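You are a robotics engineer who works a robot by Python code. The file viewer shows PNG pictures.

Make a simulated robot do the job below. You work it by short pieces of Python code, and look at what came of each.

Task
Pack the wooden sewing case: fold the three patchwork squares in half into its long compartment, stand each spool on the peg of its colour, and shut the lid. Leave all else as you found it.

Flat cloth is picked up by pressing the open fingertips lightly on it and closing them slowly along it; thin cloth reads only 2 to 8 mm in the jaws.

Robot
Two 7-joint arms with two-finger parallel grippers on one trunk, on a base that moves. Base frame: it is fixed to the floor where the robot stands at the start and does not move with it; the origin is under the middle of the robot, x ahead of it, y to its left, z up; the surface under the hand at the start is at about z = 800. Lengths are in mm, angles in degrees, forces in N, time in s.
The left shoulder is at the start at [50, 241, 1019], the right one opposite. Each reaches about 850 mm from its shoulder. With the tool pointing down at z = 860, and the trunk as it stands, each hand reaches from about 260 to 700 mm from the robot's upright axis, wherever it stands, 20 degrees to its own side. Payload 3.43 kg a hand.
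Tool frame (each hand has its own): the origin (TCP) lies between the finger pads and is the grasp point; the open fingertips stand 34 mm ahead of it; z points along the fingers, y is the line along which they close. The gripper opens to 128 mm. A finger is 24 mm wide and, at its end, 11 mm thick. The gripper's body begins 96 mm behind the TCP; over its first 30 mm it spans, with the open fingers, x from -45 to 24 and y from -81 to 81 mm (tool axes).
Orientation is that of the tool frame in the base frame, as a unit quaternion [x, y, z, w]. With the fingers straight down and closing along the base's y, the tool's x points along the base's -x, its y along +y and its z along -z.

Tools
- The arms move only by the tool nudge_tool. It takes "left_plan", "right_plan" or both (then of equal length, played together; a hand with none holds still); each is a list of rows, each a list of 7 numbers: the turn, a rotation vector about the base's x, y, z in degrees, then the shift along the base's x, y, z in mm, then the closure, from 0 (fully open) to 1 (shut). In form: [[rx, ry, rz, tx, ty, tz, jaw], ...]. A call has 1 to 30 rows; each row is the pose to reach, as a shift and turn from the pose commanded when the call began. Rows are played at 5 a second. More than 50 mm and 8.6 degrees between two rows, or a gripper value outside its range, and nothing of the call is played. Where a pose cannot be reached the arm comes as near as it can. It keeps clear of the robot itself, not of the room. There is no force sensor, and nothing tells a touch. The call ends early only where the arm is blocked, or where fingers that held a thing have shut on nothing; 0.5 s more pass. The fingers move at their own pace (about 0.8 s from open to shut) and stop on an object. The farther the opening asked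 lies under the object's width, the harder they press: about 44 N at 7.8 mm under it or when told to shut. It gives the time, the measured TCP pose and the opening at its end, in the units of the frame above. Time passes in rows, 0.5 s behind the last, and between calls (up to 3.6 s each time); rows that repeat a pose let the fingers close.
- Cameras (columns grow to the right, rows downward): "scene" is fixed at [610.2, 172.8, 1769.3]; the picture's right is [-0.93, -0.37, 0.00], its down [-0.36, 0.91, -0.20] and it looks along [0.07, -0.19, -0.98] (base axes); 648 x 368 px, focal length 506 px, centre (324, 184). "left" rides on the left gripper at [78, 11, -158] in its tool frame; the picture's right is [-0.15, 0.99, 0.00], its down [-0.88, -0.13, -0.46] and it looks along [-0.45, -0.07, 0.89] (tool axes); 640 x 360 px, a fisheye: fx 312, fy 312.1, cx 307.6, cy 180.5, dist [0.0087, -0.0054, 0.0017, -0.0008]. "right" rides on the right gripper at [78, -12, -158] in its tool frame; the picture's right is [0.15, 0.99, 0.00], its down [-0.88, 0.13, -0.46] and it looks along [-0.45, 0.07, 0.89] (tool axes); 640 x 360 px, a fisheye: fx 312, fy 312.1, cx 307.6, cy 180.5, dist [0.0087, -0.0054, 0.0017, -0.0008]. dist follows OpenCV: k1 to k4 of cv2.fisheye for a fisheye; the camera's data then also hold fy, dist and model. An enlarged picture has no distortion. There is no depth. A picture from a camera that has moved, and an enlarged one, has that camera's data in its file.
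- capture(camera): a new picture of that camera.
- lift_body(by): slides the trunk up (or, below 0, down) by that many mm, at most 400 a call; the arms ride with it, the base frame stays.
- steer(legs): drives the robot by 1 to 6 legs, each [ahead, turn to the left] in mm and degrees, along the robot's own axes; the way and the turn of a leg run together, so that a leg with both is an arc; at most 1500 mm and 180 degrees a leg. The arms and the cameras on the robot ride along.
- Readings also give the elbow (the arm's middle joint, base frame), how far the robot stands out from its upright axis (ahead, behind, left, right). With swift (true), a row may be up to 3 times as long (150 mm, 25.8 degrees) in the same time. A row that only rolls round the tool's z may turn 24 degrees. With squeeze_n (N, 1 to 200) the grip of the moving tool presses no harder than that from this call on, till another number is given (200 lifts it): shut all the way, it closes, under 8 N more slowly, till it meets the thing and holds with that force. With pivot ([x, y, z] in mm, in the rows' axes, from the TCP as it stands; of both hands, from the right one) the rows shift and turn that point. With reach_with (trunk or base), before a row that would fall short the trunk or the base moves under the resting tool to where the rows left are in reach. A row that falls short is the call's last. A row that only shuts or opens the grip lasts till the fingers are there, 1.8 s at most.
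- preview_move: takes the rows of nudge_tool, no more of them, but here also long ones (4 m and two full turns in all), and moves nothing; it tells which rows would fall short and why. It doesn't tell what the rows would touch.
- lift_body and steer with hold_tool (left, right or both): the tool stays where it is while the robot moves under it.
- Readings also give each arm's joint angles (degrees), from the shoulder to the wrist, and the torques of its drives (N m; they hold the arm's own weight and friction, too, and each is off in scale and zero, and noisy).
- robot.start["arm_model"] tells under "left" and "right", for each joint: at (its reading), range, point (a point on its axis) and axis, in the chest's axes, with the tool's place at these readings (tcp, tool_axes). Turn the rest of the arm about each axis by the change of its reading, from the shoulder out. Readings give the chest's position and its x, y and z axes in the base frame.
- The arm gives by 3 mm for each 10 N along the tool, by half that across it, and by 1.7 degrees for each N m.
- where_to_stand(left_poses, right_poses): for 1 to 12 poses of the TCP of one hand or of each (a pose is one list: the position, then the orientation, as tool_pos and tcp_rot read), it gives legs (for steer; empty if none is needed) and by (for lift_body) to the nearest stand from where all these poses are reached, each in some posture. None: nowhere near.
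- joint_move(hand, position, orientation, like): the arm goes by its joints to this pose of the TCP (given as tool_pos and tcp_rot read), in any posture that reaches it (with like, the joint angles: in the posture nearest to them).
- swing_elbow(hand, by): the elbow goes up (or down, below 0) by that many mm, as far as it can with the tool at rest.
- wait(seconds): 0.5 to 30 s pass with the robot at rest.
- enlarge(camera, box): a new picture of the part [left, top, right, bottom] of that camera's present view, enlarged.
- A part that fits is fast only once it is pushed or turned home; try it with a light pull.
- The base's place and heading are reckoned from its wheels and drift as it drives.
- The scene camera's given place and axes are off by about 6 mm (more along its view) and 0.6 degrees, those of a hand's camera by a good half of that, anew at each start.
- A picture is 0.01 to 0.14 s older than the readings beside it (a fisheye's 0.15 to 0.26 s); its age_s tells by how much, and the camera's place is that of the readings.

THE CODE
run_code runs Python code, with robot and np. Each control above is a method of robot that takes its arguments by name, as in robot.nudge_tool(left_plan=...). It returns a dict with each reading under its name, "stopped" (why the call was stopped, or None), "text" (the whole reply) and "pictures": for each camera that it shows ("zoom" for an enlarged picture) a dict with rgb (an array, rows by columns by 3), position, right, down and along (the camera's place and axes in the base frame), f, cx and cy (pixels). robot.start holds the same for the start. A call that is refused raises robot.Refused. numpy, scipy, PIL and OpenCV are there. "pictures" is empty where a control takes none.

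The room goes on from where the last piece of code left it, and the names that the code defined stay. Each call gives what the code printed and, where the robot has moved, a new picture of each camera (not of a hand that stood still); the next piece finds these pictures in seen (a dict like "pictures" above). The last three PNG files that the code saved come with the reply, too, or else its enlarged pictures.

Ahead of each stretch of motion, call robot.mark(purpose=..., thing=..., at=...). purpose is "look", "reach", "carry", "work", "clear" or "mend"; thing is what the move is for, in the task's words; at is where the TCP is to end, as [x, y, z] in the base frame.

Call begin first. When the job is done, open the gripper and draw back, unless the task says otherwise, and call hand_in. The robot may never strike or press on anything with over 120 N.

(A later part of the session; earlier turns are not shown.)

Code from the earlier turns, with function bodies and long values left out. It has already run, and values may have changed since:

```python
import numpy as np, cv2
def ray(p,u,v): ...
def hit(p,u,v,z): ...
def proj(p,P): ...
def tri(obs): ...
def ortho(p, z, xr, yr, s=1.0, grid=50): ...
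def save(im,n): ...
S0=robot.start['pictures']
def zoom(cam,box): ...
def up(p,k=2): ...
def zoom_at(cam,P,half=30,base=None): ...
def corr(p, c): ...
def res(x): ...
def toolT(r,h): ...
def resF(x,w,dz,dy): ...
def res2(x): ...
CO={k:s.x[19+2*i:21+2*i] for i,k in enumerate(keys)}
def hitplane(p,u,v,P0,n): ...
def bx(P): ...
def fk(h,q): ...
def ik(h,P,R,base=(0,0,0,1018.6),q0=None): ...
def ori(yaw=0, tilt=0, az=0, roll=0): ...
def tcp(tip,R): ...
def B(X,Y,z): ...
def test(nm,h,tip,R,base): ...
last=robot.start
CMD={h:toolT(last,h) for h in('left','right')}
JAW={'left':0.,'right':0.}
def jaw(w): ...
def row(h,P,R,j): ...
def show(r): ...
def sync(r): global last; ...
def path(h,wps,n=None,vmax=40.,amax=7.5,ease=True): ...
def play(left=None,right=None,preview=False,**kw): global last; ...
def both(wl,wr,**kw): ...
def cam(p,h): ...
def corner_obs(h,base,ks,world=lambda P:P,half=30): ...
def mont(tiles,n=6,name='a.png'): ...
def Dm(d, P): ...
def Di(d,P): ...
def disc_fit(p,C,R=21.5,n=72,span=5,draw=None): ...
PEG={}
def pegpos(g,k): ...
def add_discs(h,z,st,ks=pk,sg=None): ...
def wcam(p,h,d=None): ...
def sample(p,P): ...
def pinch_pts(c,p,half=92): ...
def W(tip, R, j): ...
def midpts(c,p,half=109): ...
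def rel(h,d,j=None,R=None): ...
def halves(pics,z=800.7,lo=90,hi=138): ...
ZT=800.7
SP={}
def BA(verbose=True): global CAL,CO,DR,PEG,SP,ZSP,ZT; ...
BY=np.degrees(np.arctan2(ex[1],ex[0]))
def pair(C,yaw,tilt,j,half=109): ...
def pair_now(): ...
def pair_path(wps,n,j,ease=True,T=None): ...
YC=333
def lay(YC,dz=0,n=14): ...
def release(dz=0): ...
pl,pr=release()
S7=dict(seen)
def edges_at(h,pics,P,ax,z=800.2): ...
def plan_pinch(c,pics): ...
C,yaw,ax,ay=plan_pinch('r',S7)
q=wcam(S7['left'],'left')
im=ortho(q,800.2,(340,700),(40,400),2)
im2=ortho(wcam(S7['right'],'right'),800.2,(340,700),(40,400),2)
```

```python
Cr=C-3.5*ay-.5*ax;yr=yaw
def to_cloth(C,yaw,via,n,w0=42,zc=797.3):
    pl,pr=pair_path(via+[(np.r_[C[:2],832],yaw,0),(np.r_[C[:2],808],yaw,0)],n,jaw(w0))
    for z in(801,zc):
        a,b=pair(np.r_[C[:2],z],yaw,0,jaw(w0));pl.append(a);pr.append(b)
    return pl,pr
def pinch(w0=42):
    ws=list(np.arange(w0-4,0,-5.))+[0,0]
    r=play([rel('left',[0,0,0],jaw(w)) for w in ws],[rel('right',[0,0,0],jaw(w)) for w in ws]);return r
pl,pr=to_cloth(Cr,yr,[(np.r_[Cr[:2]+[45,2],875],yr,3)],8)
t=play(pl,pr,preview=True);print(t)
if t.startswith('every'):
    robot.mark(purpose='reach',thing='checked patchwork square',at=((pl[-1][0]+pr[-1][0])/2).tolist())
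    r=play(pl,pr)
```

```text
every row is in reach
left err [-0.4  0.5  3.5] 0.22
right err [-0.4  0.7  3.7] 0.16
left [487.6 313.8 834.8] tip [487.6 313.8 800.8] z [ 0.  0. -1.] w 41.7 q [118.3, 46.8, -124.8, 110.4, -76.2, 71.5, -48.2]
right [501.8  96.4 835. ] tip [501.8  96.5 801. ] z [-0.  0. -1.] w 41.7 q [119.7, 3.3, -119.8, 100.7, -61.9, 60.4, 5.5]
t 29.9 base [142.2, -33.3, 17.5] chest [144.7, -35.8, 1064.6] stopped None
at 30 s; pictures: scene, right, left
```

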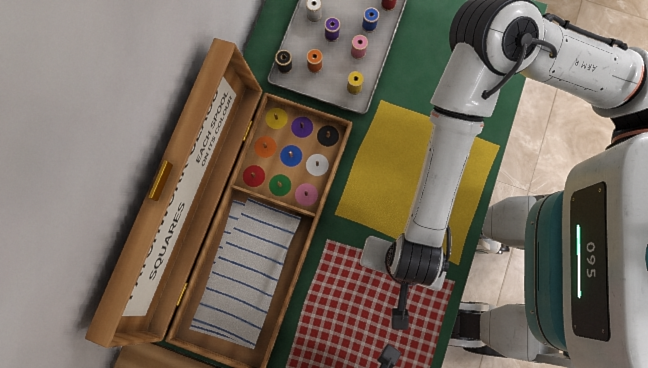

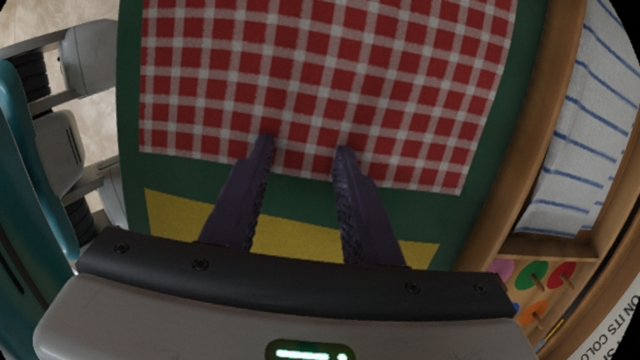

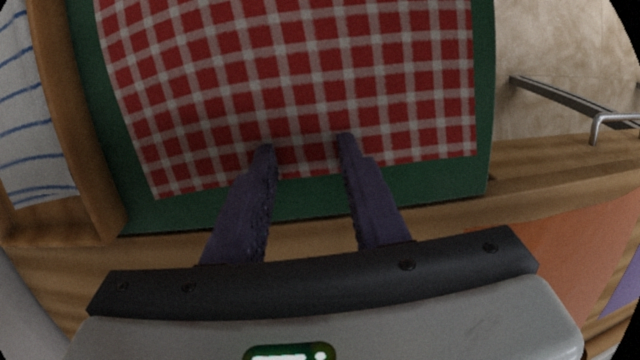

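```python
def halves(pics,z=800.2,lo=90,hi=134):
    for h in('left','right'):
        p,R=toolT(last,h);tip=p+R.apply([0,0,34]);q=cam(pics[h],h);ax=R.apply([0,1,0])*(1 if h=='right' else -1);e=[]
        for s in(-1,1):
            t=np.arange(lo,hi,.25);f=sample(q,np.r_[tip[:2],z]+s*t[:,None]*ax);g=f[:,0]-f[:,1]*.9
            i=np.where(g>g[-8:].mean()+12)[0];e.append(float(t[i[-1]]) if len(i) else None)
        print(h,'near/far edge',e)
halves(seen)
robot.mark(purpose='work',thing='checked patchwork square',at=(CMD['left'][0]/2+CMD['right'][0]/2).tolist())
r=pinch()
cap=lambda h: robot.capture(camera=h)['pictures'][h]
halves({h:cap(h) for h in('left','right')})
```

```text
left near/far edge [126.0, 126.75]
right near/far edge [124.25, 129.5]
left err [-0.1 -0.2  3.5] 0.16
right err [0.2 0.9 3.7] 0.26
left [487.9 313.1 834.8] tip [487.9 313.  800.8] z [ 0. -0. -1.] w 1.8 q [118.2, 46.9, -124.5, 110.2, -75.9, 71.6, -48.4]
right [502.4  96.6 835. ] tip [502.3  96.7 801. ] z [-0.  0. -1.] w 1.8 q [119.5, 3.4, -119.6, 100.5, -61.8, 60.7, 5.2]
t 34.9 base [142.2, -33.4, 17.5] chest [144.9, -35.9, 1064.2] stopped None
left near/far edge [111.75, 110.25]
right near/far edge [108.75, 114.75]
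at 35 s; pictures: scene, right, left
```

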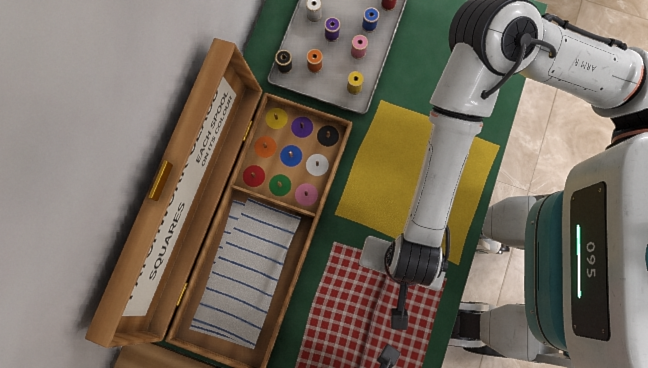

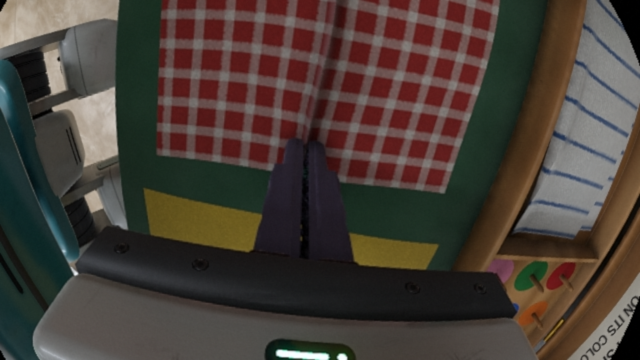

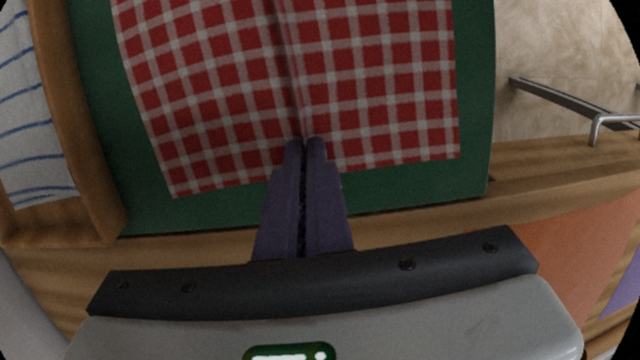

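```python
YC=333
pl,pr=pair_path([(np.r_[Cr[:2],870],yr,0),(np.r_[Cr[:2]+[8,0],935],yr,1),(B(-70,YC,968),BY+.5,8),(B(80,YC,970),BY,20),(B(154,YC,962),BY,25)],18,1.)
t=play(pl,pr,preview=True);print(t)
if t.startswith('every'):
    robot.mark(purpose='carry',thing='checked patchwork square',at=((pl[-1][0]+pr[-1][0])/2).tolist())
    r=play(pl,pr)
```

```text
every row is in reach
left err [-0.5  0.  -0.3] 0.29
right err [-0.   0.2  0.2] 0.22
left [788.  316.2 992.5] tip [802.3 317.  961.7] z [ 0.42  0.02 -0.91] w 1.8 q [109.6, 9.5, -109.0, 35.5, -70.7, 72.4, -80.3]
right [798.   98.6 993. ] tip [812.3  99.3 962.1] z [ 0.42  0.02 -0.91] w 1.8 q [117.7, 0.3, -119.4, 48.7, -71.5, 75.2, -31.5]
t 39.0 base [142.2, -33.4, 17.5] chest [145.5, -35.2, 1064.4] stopped None
at 39 s; pictures: scene, right, left
```

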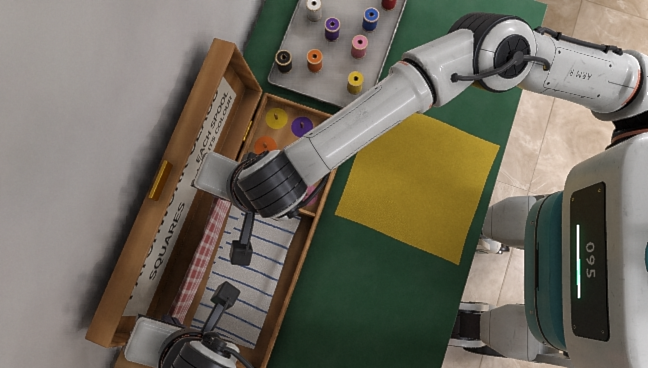

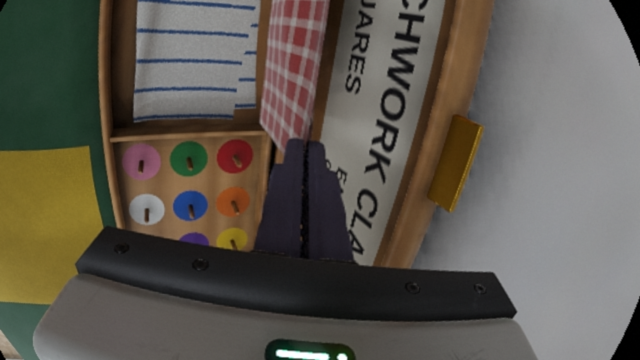

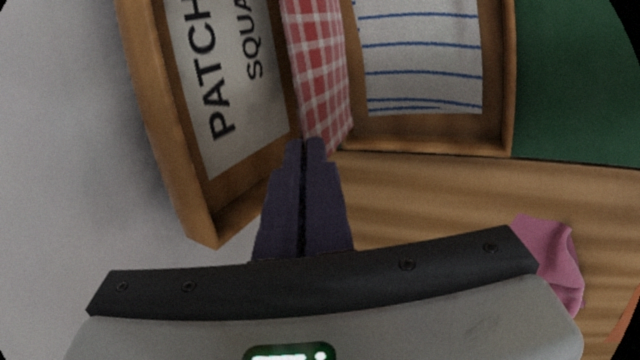

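```python
S8=dict(seen)
print(bx(hit(wcam(S8['left'],'left'),352,124,852)),bx(hit(wcam(S8['right'],'right'),260,121,852)))
print('striped',[bx(hit(wcam(S8[h],h),u,v,810)) for h,u,v in[('left',482,113),('left',369,116),('right',134,121),('right',236,117),('right',256,108)]])
def lay(YC,dz,n=14,Xe=45):
    return pair_path([(B(152,YC,935+dz*.5),BY,25),(B(145,YC,921+dz*.5),BY,25),(B(132,YC,908+dz*.7),BY,24),(B(101,YC,876+dz),BY,22),(B(66,YC,838+dz),BY,18),(B(Xe,YC,817+dz),BY,15)],n,1.)
pl,pr=lay(YC,6)
robot.mark(purpose='work',thing='checked patchwork square',at=((pl[-1][0]+pr[-1][0])/2).tolist())
r=play(pl,pr)
save(np.hstack([zoom('left',[80,0,480,260])['rgb'],zoom('right',[140,0,540,260])['rgb']]),'a.png')
```

```text
[157.61 457.1  852.  ] [157.58 212.6  852.  ]
striped [array([ 27.46, 455.26, 810.  ]), array([151.18, 461.69, 810.  ]), array([ 29.66, 203.35, 810.  ]), array([142.69, 203.99, 810.  ]), array([165.13, 214.53, 810.  ])]
left err [ 0.   0.5 -0.6] 0.23
right err [0.2 0.4 0.1] 0.16
left [685.2 312.2 855.2] tip [693.9 312.6 822.3] z [ 0.26  0.01 -0.97] w 1.8 q [108.6, 26.2, -118.5, 73.3, -74.9, 63.3, -62.0]
right [694.9  94.3 855.9] tip [703.7  94.7 823.1] z [ 0.26  0.01 -0.97] w 1.8 q [115.0, 5.3, -124.3, 76.9, -72.1, 64.2, -11.4]
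t 42.6 base [142.2, -33.3, 17.5] chest [145.7, -35.2, 1064.1] stopped None
at 43 s; pictures: scene, right, left, a.png
```

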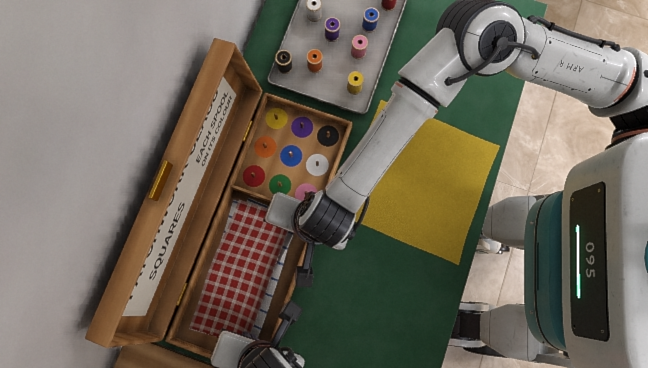

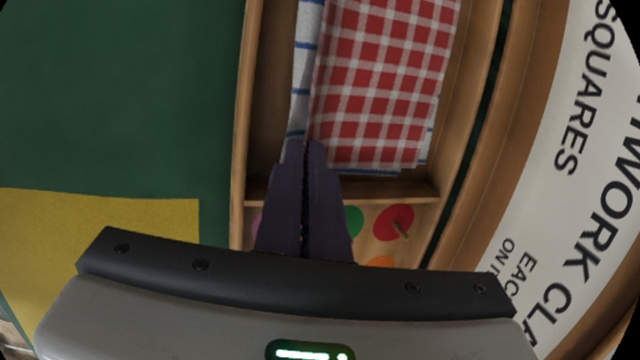

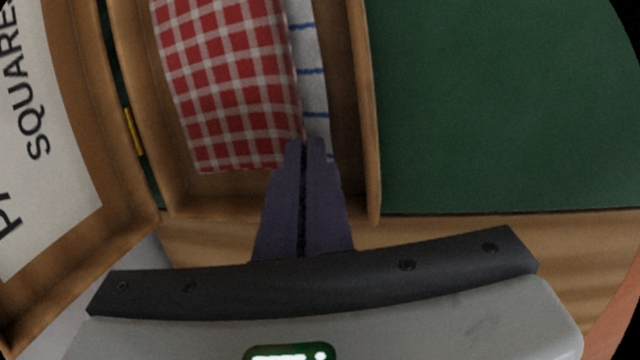

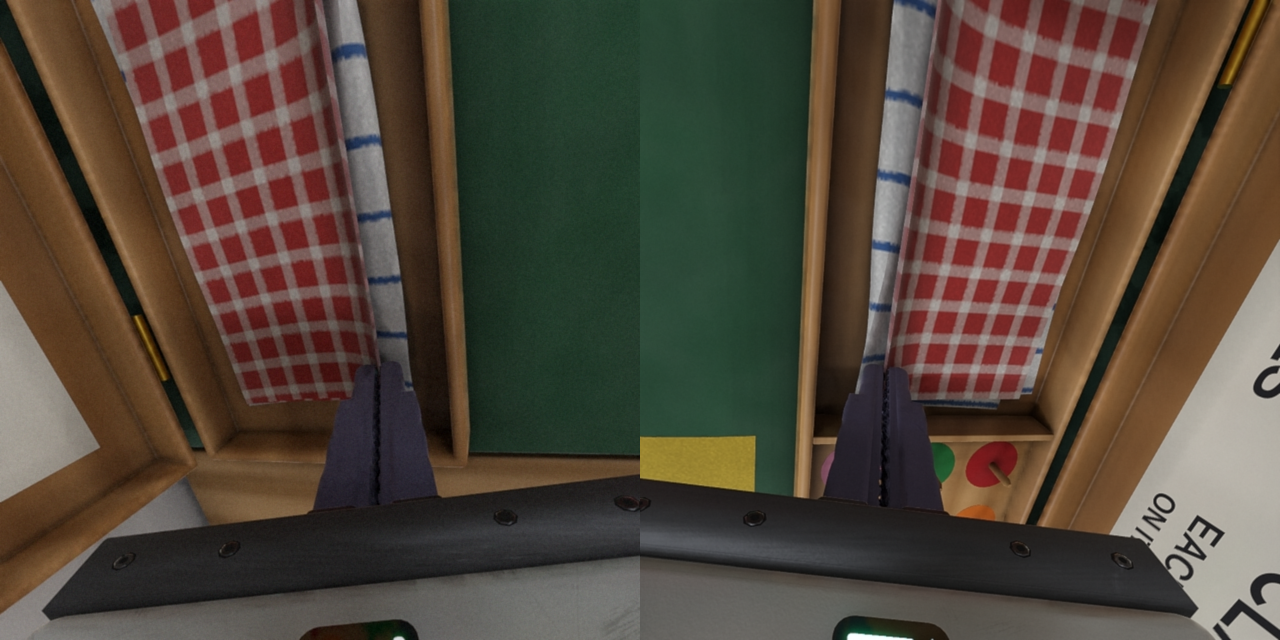

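```python
def release(dz=0,Xe=45):
    seq=[(B(Xe,YC,817+dz),15,14),(B(Xe,YC,818+dz),15,14),(B(Xe-1,YC,824+dz),15,14),(B(Xe-4,YC,838+dz),15,14),(B(Xe-11,YC,860+dz),13,16),(B(Xe-26,YC-5,880+dz),10,24)]
    pp=[pair(C,BY,t,jaw(w)) for C,t,w in seq];return [p[0] for p in pp],[p[1] for p in pp]
pl,pr=release(6)
robot.mark(purpose='clear',thing='checked patchwork square',at=((pl[-1][0]+pr[-1][0])/2).tolist())
r=play(pl,pr)
sc=cam(S0['scene'],'scene');Cy,yy,ax,ay=plan_pinch('y',{})
def edge(q,P,d,lo,hi):
    t=np.arange(lo,hi,.25);f=sample(q,np.r_[P[:2],ZT]+t[:,None]*d);g=f[:,0]-.9*f[:,1];m=(g[:8].mean()+g[-8:].mean())/2;return float(t[np.where(g>m)[0][-1]])
print(Cy,yy,[[edge(sc,Cy+sg*109*ay,s*ax,112,138) for s in(-1,1)] for sg in(1,-1)],[edge(sc,Cy,s*ay,112,138) for s in(1,-1)])
```

```text
left err [-0.5  0.5 -0.5] 0.13
right err [-0.   0.6  0.2] 0.11
left [661.8 306.2 919. ] tip [667.7 306.4 885.5] z [ 0.17  0.01 -0.98] w 23.7 q [115.2, 25.9, -117.0, 72.6, -68.1, 74.0, -64.1]
right [671.8  88.5 919.7] tip [677.7  88.7 886.2] z [ 0.17  0.01 -0.98] w 23.7 q [119.8, 7.6, -118.7, 76.2, -64.5, 73.6, -15.9]
t 44.8 base [142.2, -33.4, 17.5] chest [145.6, -35.2, 1064.7] stopped None
left not seen
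right not seen
[511.35 -84.32 799.14] -0.6064586899447518 [[126.25, 126.5], [124.25, 127.25]] [125.25, 129.5]
at 45 s; pictures: scene, right, left
```

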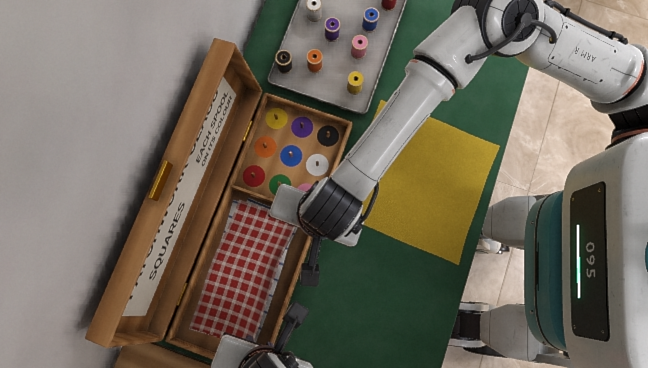

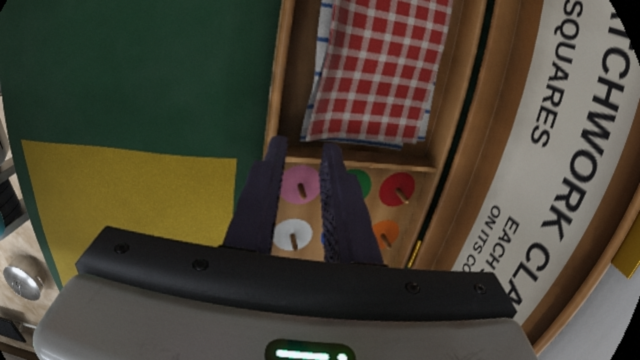

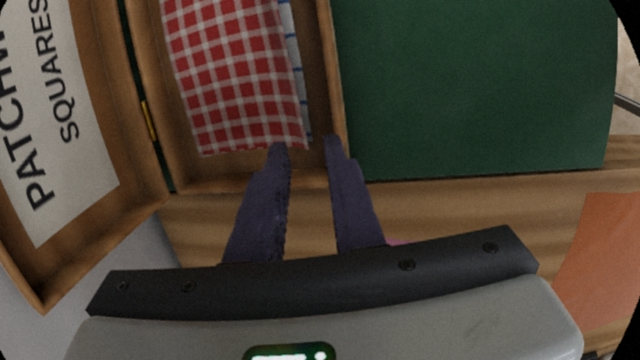

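```python
Cy2=Cy-2*ay+1.3*ax;yy2=yy+.5
pl,pr=to_cloth(Cy2,yy2,[(np.array([590,70,892]),1,5),(np.r_[Cy2[:2]+[10,30],868],yy2,1)],11)
t=play(pl,pr,preview=True);print(t)
if t.startswith('every'):
    robot.mark(purpose='reach',thing='yellow patchwork square',at=((pl[-1][0]+pr[-1][0])/2).tolist())
    r=play(pl,pr);halves({h:cap(h) for h in('left','right')})
```

```text
every row is in reach
left err [-0.5  0.3  3.6] 0.17
right err [ 0.1 -0.   3.8] 0.16
left [508.7  24.3 834.9] tip [508.8  24.3 800.9] z [ 0.  0. -1.] w 41.7 q [116.2, -0.4, -114.8, 98.2, -64.9, 64.0, -20.3]
right [ 510.1 -194.   835.1] tip [ 510.1 -194.   801.1] z [ 0. -0. -1.] w 41.7 q [121.1, 68.4, -122.6, 138.8, -85.2, 79.8, -6.2]
t 47.7 base [142.2, -33.4, 17.5] chest [144.8, -35.3, 1065.2] stopped None
left near/far edge [125.25, 126.25]
right near/far edge [127.0, 126.5]
at 48 s; pictures: scene, right, left
```

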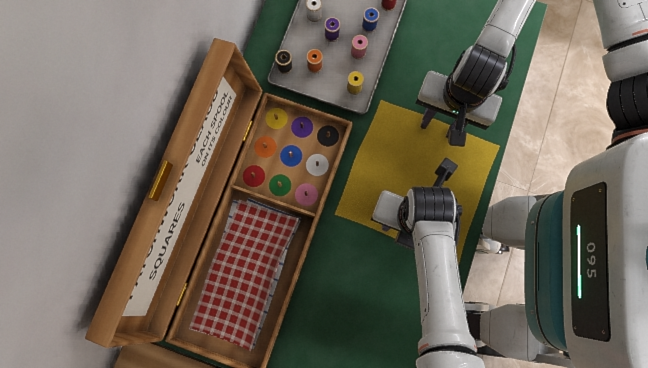

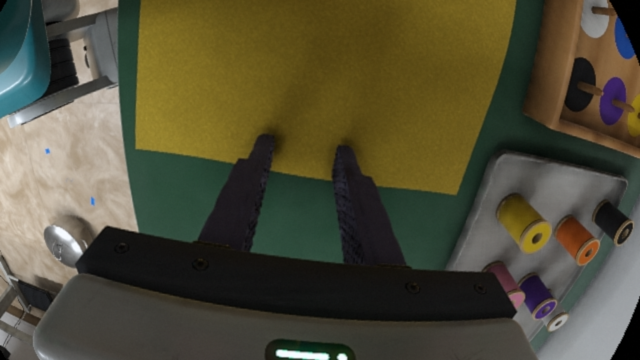

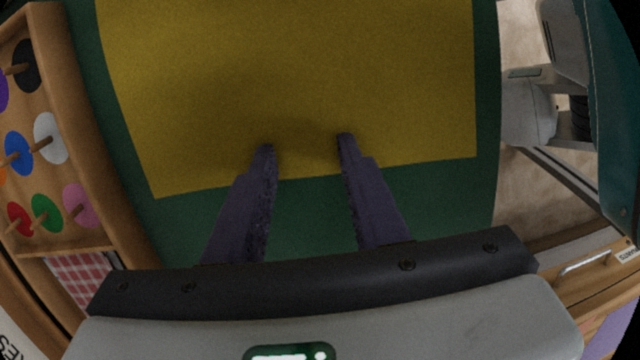

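```python
zc2=zoom('scene',[150,180,340,368]);save(up(zc2),'a.png')
robot.mark(purpose='work',thing='yellow patchwork square',at=(CMD['left'][0]/2+CMD['right'][0]/2).tolist())
r=pinch();halves({h:cap(h) for h in('left','right')})
```

```text
left err [ 0.  -0.   3.6] 0.46
right err [-1.1  0.7  3.8] 0.42
left [509.2  24.  834.9] tip [509.4  23.8 800.9] z [ 0.01 -0.01 -1.  ] w 1.8 q [116.2, -0.3, -114.7, 98.3, -65.0, 63.8, -20.2]
right [ 508.9 -193.3  835.1] tip [ 508.9 -193.1  801.1] z [-0.    0.01 -1.  ] w 1.8 q [121.1, 68.8, -122.4, 139.0, -85.1, 79.7, -6.5]
t 52.1 base [142.2, -33.4, 17.5] chest [144.6, -35.1, 1064.7] stopped None
left near/far edge [110.5, 111.0]
right near/far edge [110.75, 112.5]
at 52 s; pictures: scene, right, left, a.png
```

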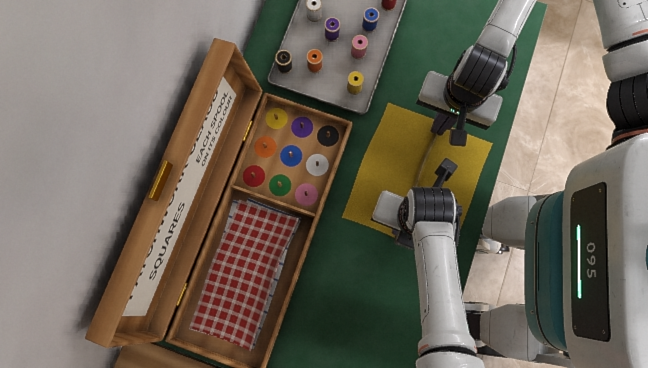

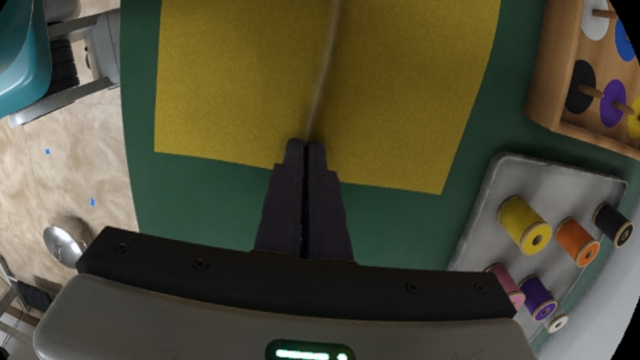

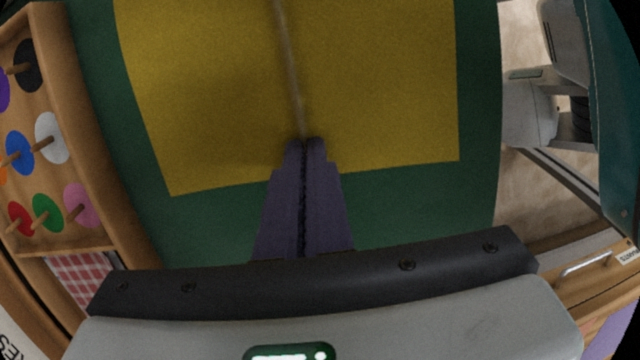

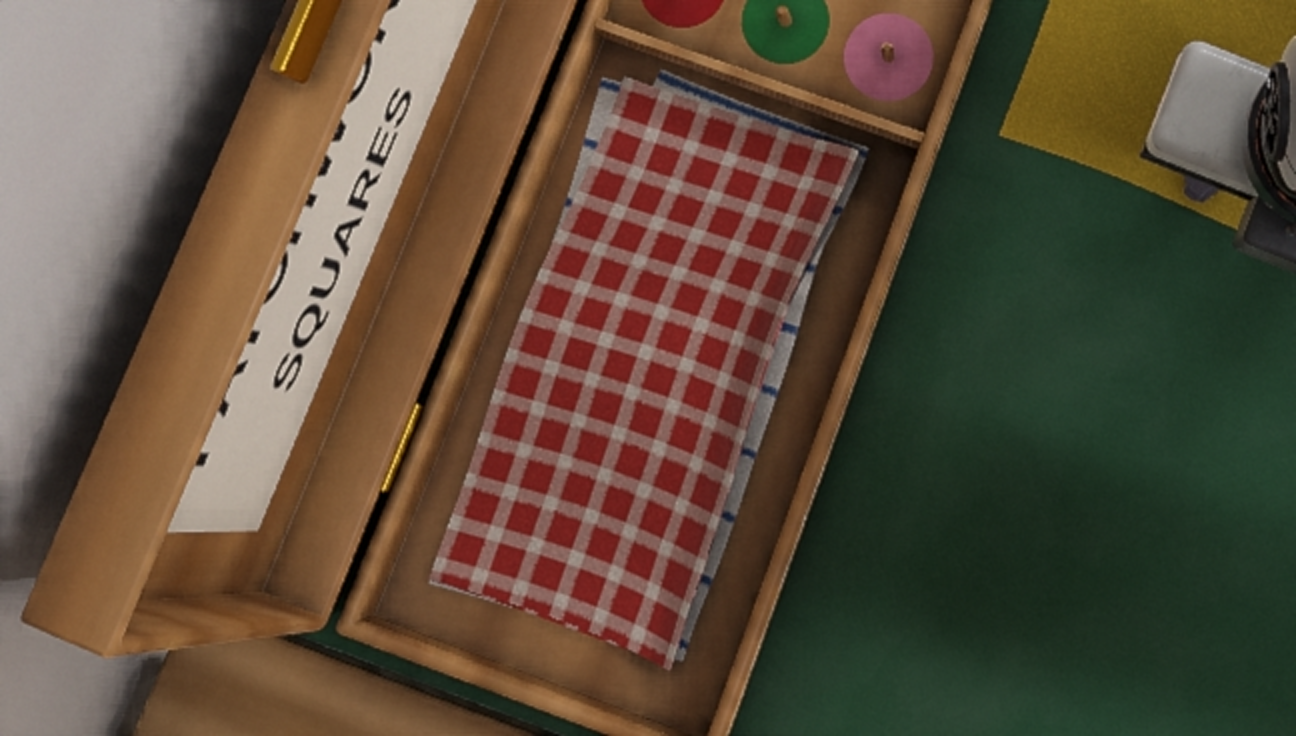

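```python
YC=334
pl,pr=pair_path([(np.r_[Cy2[:2],870],yy2,0),(np.r_[Cy2[:2]+[6,8],935],yy2,1),(np.array([580,50,972]),1,8),(B(60,YC-25,974),BY,19),(B(154,YC,964),BY,25)],20,1.)
t=play(pl,pr,preview=True);print(t)
if t.startswith('every'):
    robot.mark(purpose='carry',thing='yellow patchwork square',at=((pl[-1][0]+pr[-1][0])/2).tolist())
    r=play(pl,pr)
```

```text
every row is in reach
left err [-0.6  0.2 -0.1] 0.32
right err [-0.4 -0.2  0.1] 0.4
left [787.8 317.4 994.7] tip [802.  318.1 963.8] z [ 0.42  0.02 -0.91] w 1.8 q [109.2, 9.3, -107.5, 34.4, -71.9, 73.4, -80.7]
right [797.6  99.2 994.9] tip [811.9  99.9 964.1] z [ 0.42  0.02 -0.91] w 1.8 q [114.8, 1.7, -111.6, 48.7, -79.4, 78.6, -31.0]
t 56.7 base [142.2, -33.4, 17.5] chest [145.4, -35.4, 1064.1] stopped None
at 57 s; pictures: scene, right, left
```

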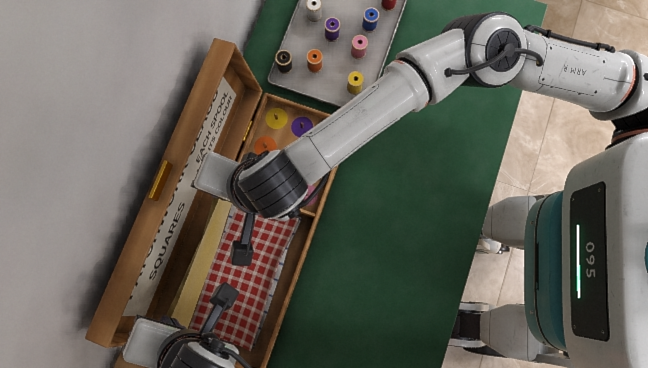

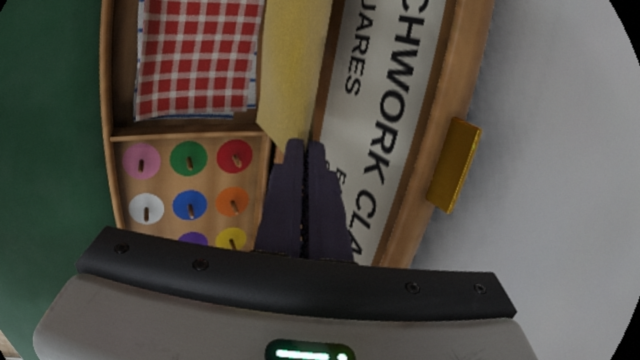

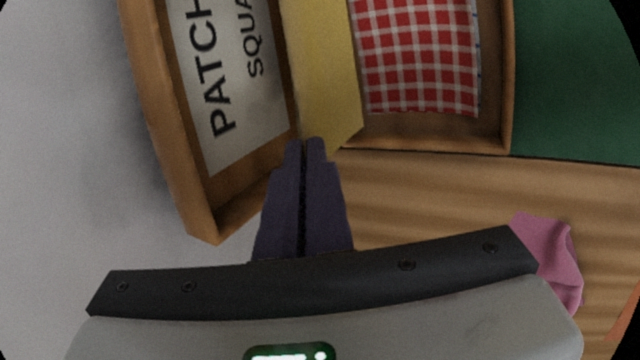

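```python
pl,pr=lay(YC,11)
robot.mark(purpose='work',thing='yellow patchwork square',at=((pl[-1][0]+pr[-1][0])/2).tolist())
r=play(pl,pr)
save(np.hstack([zoom('left',[80,0,480,260])['rgb'],zoom('right',[140,0,540,260])['rgb']]),'a.png')
```

```text
left err [-0.7  0.6 -0.6] 0.19
right err [-0.7  0.4 -0.9] 0.29
left [684.4 313.3 860.2] tip [693.2 313.7 827.4] z [ 0.26  0.01 -0.97] w 1.8 q [108.0, 27.0, -116.2, 73.6, -76.5, 64.9, -61.6]
right [693.9  95.3 859.9] tip [702.8  95.7 827.1] z [ 0.26  0.01 -0.96] w 1.8 q [110.1, 8.2, -115.6, 76.8, -79.9, 70.7, -10.3]
t 60.3 base [142.2, -33.3, 17.5] chest [145.6, -35.2, 1063.3] stopped None
at 60 s; pictures: scene, right, left, a.png
```

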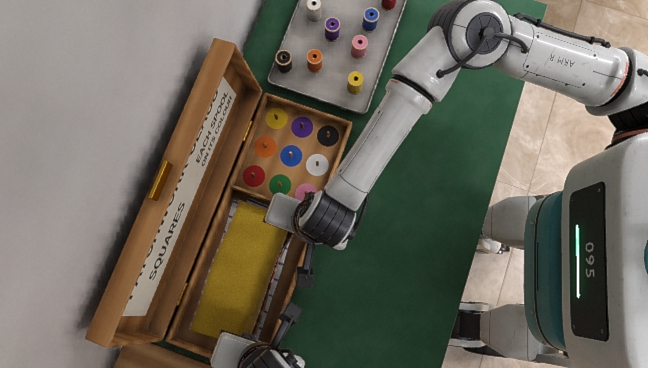

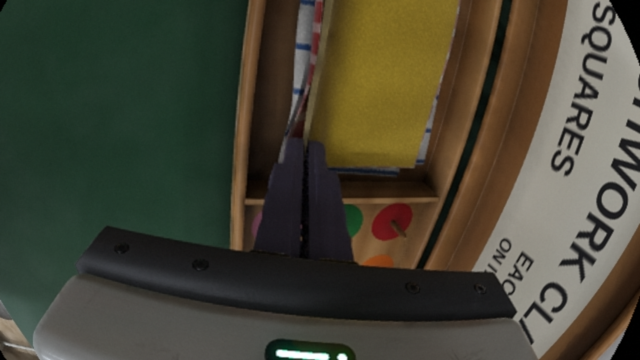

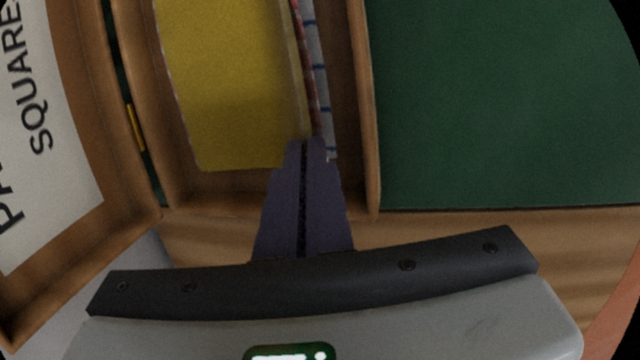

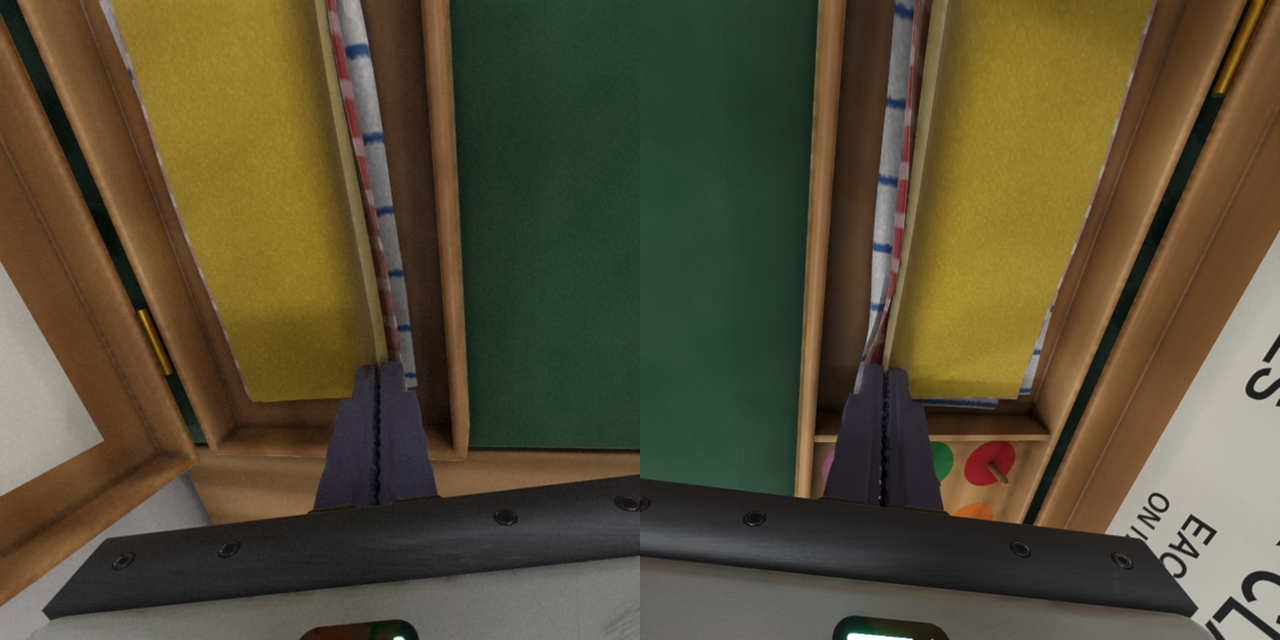

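```python
pl,pr=release(11)
robot.mark(purpose='clear',thing='yellow patchwork square',at=((pl[-1][0]+pr[-1][0])/2).tolist())
r=play(pl,pr)
p0,R0=toolT(robot.start,'right')
for uv in[(775,437),(790,375),(838,460),(852,312),(900,335),(912,350)]:
    print(uv,[np.round(R0.inv().apply(hit(sc,313+uv[0]/3.874,10+uv[1]/3.874,p0[2]+dz)-p0)) for dz in(96,126,156,186)])
for base in[(145,-35,28,1064),(145,-35,33,1064),(145,-35,33,1110)]:
    for k in('red','yellow','pink','black'): test('peg '+k,'right',np.r_[PEG[k][:2],875],ori(BY),base)
    for k in('green','black','red','yellow'): test('sp '+k,'right',np.r_[SP[k][:2],825],ori(-25),base)
    print()
print(SP)
```

```text
left err [-0.6  0.3  0.4] 0.29
right err [-0.5  0.1  0. ] 0.23
left [661.6 307.  924.9] tip [667.3 307.3 891.4] z [ 0.17  0.01 -0.99] w 23.7 q [114.3, 26.1, -114.2, 71.8, -69.7, 76.5, -64.1]
right [671.3  89.  924.5] tip [677.1  89.3 891. ] z [ 0.17  0.01 -0.98] w 23.7 q [114.9, 10.0, -110.0, 75.8, -71.9, 79.7, -14.3]
t 62.5 base [142.2, -33.3, 17.5] chest [145.7, -35.3, 1064.1] stopped None
(775, 437) [array([-43.,  11., -96.]), array([ -50.,   24., -126.]), array([ -57.,   38., -156.]), array([ -65.,   52., -186.])]
(790, 375) [array([-45., -10., -96.]), array([ -52.,    5., -126.]), array([ -59.,   20., -156.]), array([ -66.,   35., -186.])]
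(838, 460) [array([-23.,  11., -96.]), array([ -32.,   24., -126.]), array([ -40.,   38., -156.]), array([ -48.,   52., -186.])]
(852, 312) [array([-33., -36., -96.]), array([ -41.,  -20., -126.]), array([ -49.,   -4., -156.]), array([ -57.,   13., -186.])]
(900, 335) [array([-17., -34., -96.]), array([ -26.,  -18., -126.]), array([ -35.,   -2., -156.]), array([ -43.,   14., -186.])]
(912, 350) [array([-13., -31., -96.]), array([ -22.,  -15., -126.]), array([ -30.,    1., -156.]), array([ -39.,   17., -186.])]
peg red   right  (145, -35, 28, 1064) [ 112.   21. -127.   49.  -55.   84. -135.] 0.0
peg yellowright  (145, -35, 28, 1064) [ 118.   41. -127.   66.  -63.   83. -138.] 0.0
peg pink  right  (145, -35, 28, 1064) [ 124.   30. -127.   84.  -59.   76. -114.] 0.0
peg black right  (145, -35, 28, 1064) [ 128.   53. -127.   98.  -69.   82. -118.] 0.0
sp green  right  (145, -35, 28, 1064) [ 124.   79. -127.   61.  -83.   89. -147.] 0.0
sp black  right  (145, -35, 28, 1064) [ 114.   53. -127.   63.  -69.   81. -123.] 0.0
sp red    right  (145, -35, 28, 1064) [ 103.  101.  -95.   96.  -92.   98. -131.] 0.0
sp yellow right  (145, -35, 28, 1064) [ 128.   77. -127.  107.  -82.   87.  -99.] 0.0

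peg red   right  (145, -35, 33, 1064) [ 116.   31. -127.   58.  -59.   83. -130.] 0.0
peg yellowright  (145, -35, 33, 1064) [ 122.   50. -127.   73.  -68.   85. -134.] 0.0
peg pink  right  (145, -35, 33, 1064) [ 125.   39. -127.   91.  -63.   78. -110.] 0.0
peg black right  (145, -35, 33, 1064) [ 131.   62. -127.  103.  -73.   86. -115.] 0.0
sp green  right  (145, -35, 33, 1064) [ 133.   89. -127.   65.  -92.   95. -147.] 0.0
sp black  right  (145, -35, 33, 1064) [ 118.   63. -127.   69.  -74.   83. -121.] 0.0
sp red    right  (145, -35, 33, 1064) [  94.  109.  -87.   98.  -90.   97. -133.] 0.0
sp yellow right  (145, -35, 33, 1064) [ 132.   87. -127.  111.  -87.   94.  -99.] 0.0

peg red   right  (145, -35, 33, 1110) [ 111.   32. -127.   61.  -61.   78. -129.] 0.0
peg yellowright  (145, -35, 33, 1110) [ 117.   51. -127.   75.  -70.   80. -133.] 0.0
peg pink  right  (145, -35, 33, 1110) [ 120.   40. -127.   92.  -67.   73. -108.] 0.0
peg black right  (145, -35, 33, 1110) [ 125.   63. -127.  104.  -77.   81. -114.] 0.0
sp green  right  (145, -35, 33, 1110) [ 124.   89. -127.   65.  -88.   87. -147.] 0.0
sp black  right  (145, -35, 33, 1110) [ 112.   63. -127.   69.  -74.   77. -121.] 0.0
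sp red    right  (145, -35, 33, 1110) [ 113.  111. -107.   98.  -97.   95. -134.] 0.0
sp yellow right  (145, -35, 33, 1110) [ 124.   88. -127.  111.  -90.   86.  -99.] 0.0

{'black': array([ 842.8 , -203.46,  846.76]), 'white': array([ 831.06, -333.17,  846.76]), 'pink': array([ 715.64, -289.51,  846.76]), 'purple': array([ 779.98, -304.87,  846.76]), 'blue': array([ 715.65, -353.19,  846.76]), 'green': array([ 805.23, -435.02,  846.76]), 'yellow': array([ 695.55, -215.29,  846.76]), 'orange': array([ 787.02, -228.45,  846.76]), 'red': array([ 695.68, -413.03,  846.76])}
at 63 s; pictures: scene, right, left
```

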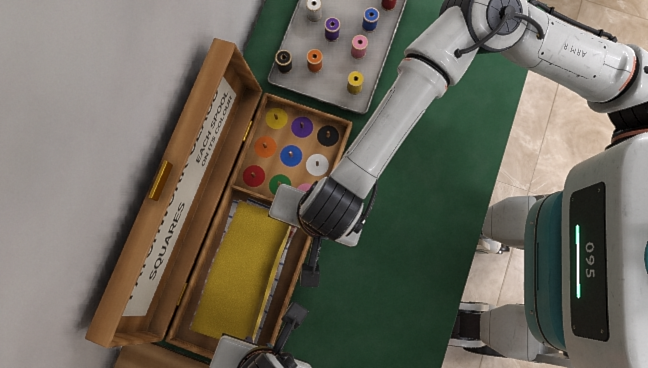

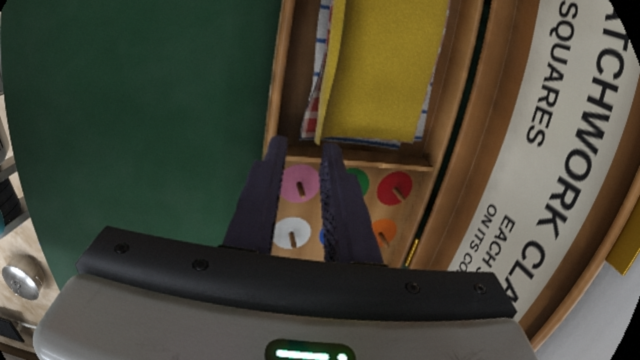

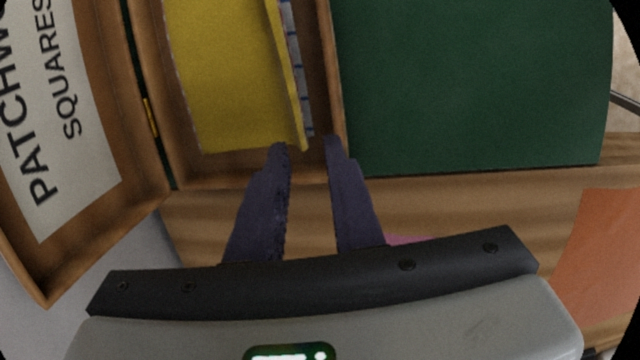

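```python
za=zoom('left',[130,0,370,200]);zb=zoom('right',[260,0,480,190]);zc=zoom('scene',[150,180,340,368])
save(np.hstack([za['rgb'],zb['rgb']]),'a.png');save(up(zc),'b.png')
```

```text
at 63 s; pictures: a.png, b.png
```

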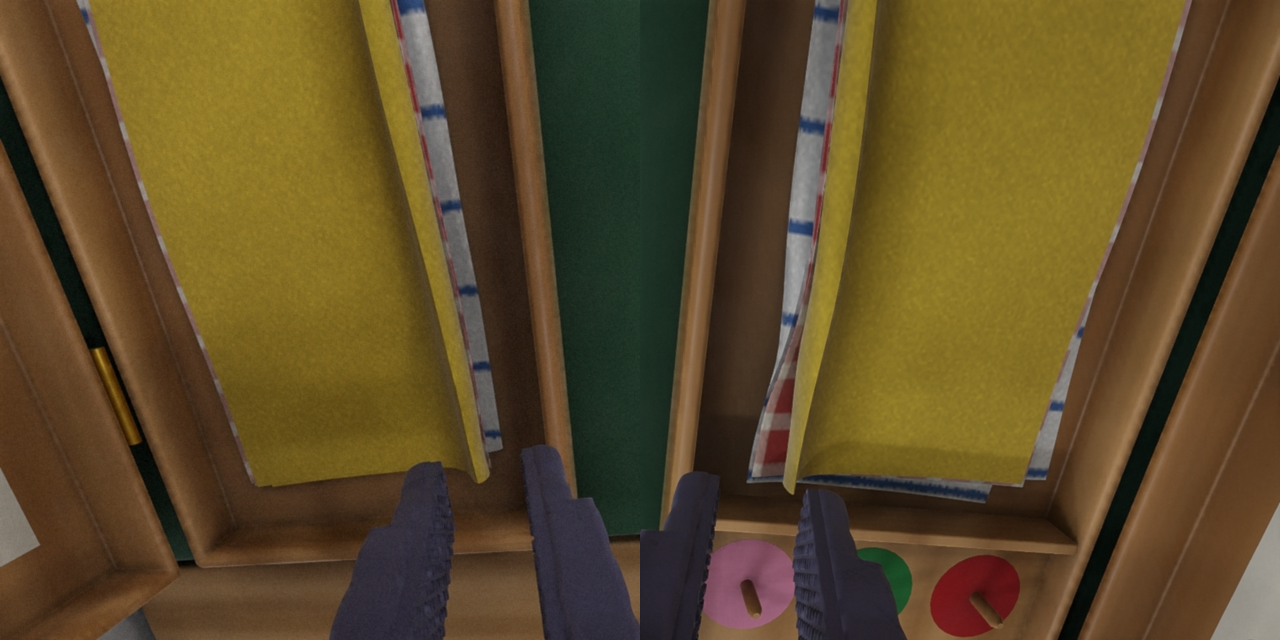

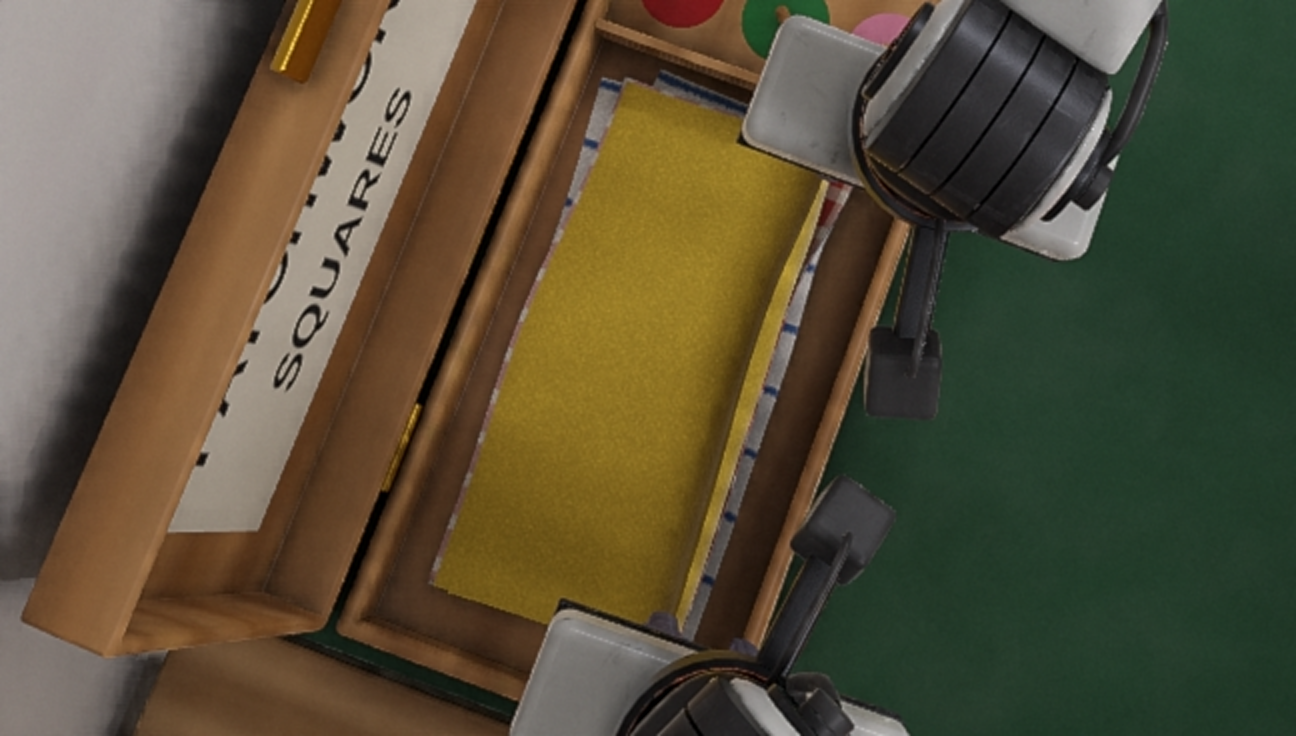

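```python
la=wcam(za,'left');rb=wcam(zb,'right');s3=cam(zc,'scene')
for nm,o in dict(farleft=[(la,271,487),(s3,446/2,590/2)],farright=[(rb,1022-640,486),(s3,625/2,84/2)],striped=[(rb,1046-640,479),(s3,601/2,80/2)]).items():
    t=tri(o);print(nm,bx(t[0]),t[1])
for z in(815,820,825,830,835,840): print(z,bx(hit(la,481,481,z)),bx(hit(la,447,466,z)),bx(hit(rb,150,491,z)),bx(hit(rb,168,476,z)),bx(hit(s3,742/2,410/2,z)),bx(hit(la,380,10,z)))
```

```text
farleft [145.64 463.67 805.36] [0. 0.]
farright [152.19 212.42 812.45] [1.9 1.9]
striped [165.33 214.54 807.63] [1.3 1.3]
815 [ 38.3  465.39 815.  ] [ 52.44 457.01 815.  ] [ 48.17 200.34 815.  ] [ 54.48 207.4  815.  ] [ 44.03 340.38 815.  ] [ 45.47 295.8  815.  ]
820 [ 37.08 463.38 820.  ] [ 50.95 455.16 820.  ] [ 46.83 202.2  820.  ] [ 53.02 209.13 820.  ] [ 43.54 340.23 820.  ] [ 44.12 296.96 820.  ]
825 [ 35.86 461.38 825.  ] [ 49.47 453.32 825.  ] [ 45.48 204.07 825.  ] [ 51.56 210.87 825.  ] [ 43.06 340.07 825.  ] [ 42.76 298.12 825.  ]
830 [ 34.64 459.38 830.  ] [ 47.98 451.47 830.  ] [ 44.13 205.94 830.  ] [ 50.09 212.6  830.  ] [ 42.57 339.92 830.  ] [ 41.41 299.28 830.  ]
835 [ 33.42 457.37 835.  ] [ 46.5  449.62 835.  ] [ 42.79 207.8  835.  ] [ 48.63 214.34 835.  ] [ 42.08 339.76 835.  ] [ 40.05 300.44 835.  ]
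840 [ 32.19 455.37 840.  ] [ 45.01 447.78 840.  ] [ 41.44 209.67 840.  ] [ 47.17 216.08 840.  ] [ 41.59 339.61 840.  ] [ 38.7 301.6 840. ]
at 63 s; pictures: none, as the robot has not moved
```

```python
pl,pr=pair_path([(B(62,YC,868),BY,10),(B(82,YC,838),BY,10),(B(79,YC,825),BY,10),(B(62,YC,822),BY,10),(B(46,YC,821),BY,10),(B(43,YC,832),BY,10),(B(36,YC,860),BY,10),(B(22,YC,890),BY,10)],14,JAW['left'],T=[0,2.4,4,5,6.3,7.8,9,10.3,12])
for p in pl: print(np.round(bx(Dm(DR,p[0]+p[1].apply([0,0,34]))),0),end=' ')
robot.mark(purpose='mend',thing='yellow patchwork square',at=((pl[-1][0]+pr[-1][0])/2).tolist())
r=play(pl,pr)
za=zoom('left',[130,0,370,200]);zb=zoom('right',[260,0,480,190]);zc=zoom('scene',[150,180,340,368])
save(np.hstack([za['rgb'],zb['rgb']]),'a.png');save(up(zc),'b.png')
```

```text
[ 27. 439. 889.] [ 41. 441. 883.] [ 58. 443. 872.] [ 73. 443. 856.] [ 82. 443. 837.] [ 79. 443. 825.] [ 65. 443. 822.] [ 53. 443. 821.] [ 45. 443. 822.] [ 43. 443. 832.] [ 38. 443. 853.] [ 31. 443. 873.] [ 25. 443. 885.] [ 22. 443. 890.] left err [-0.5  0.2 -0.6] 0.17
right err [ 0.3  0.1 -0.6] 0.23
left [664.5 312.  922.9] tip [670.3 312.3 889.4] z [ 0.17  0.01 -0.98] w 23.7 q [114.0, 26.1, -114.7, 70.9, -69.6, 76.1, -65.1]
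right [674.9  94.1 922.9] tip [680.7  94.4 889.4] z [ 0.17  0.01 -0.98] w 23.7 q [114.4, 8.9, -110.1, 73.9, -71.9, 79.7, -15.1]
t 65.7 base [142.2, -33.4, 17.5] chest [145.6, -35.3, 1064.1] stopped None
at 66 s; pictures: scene, right, left, a.png, b.png
```

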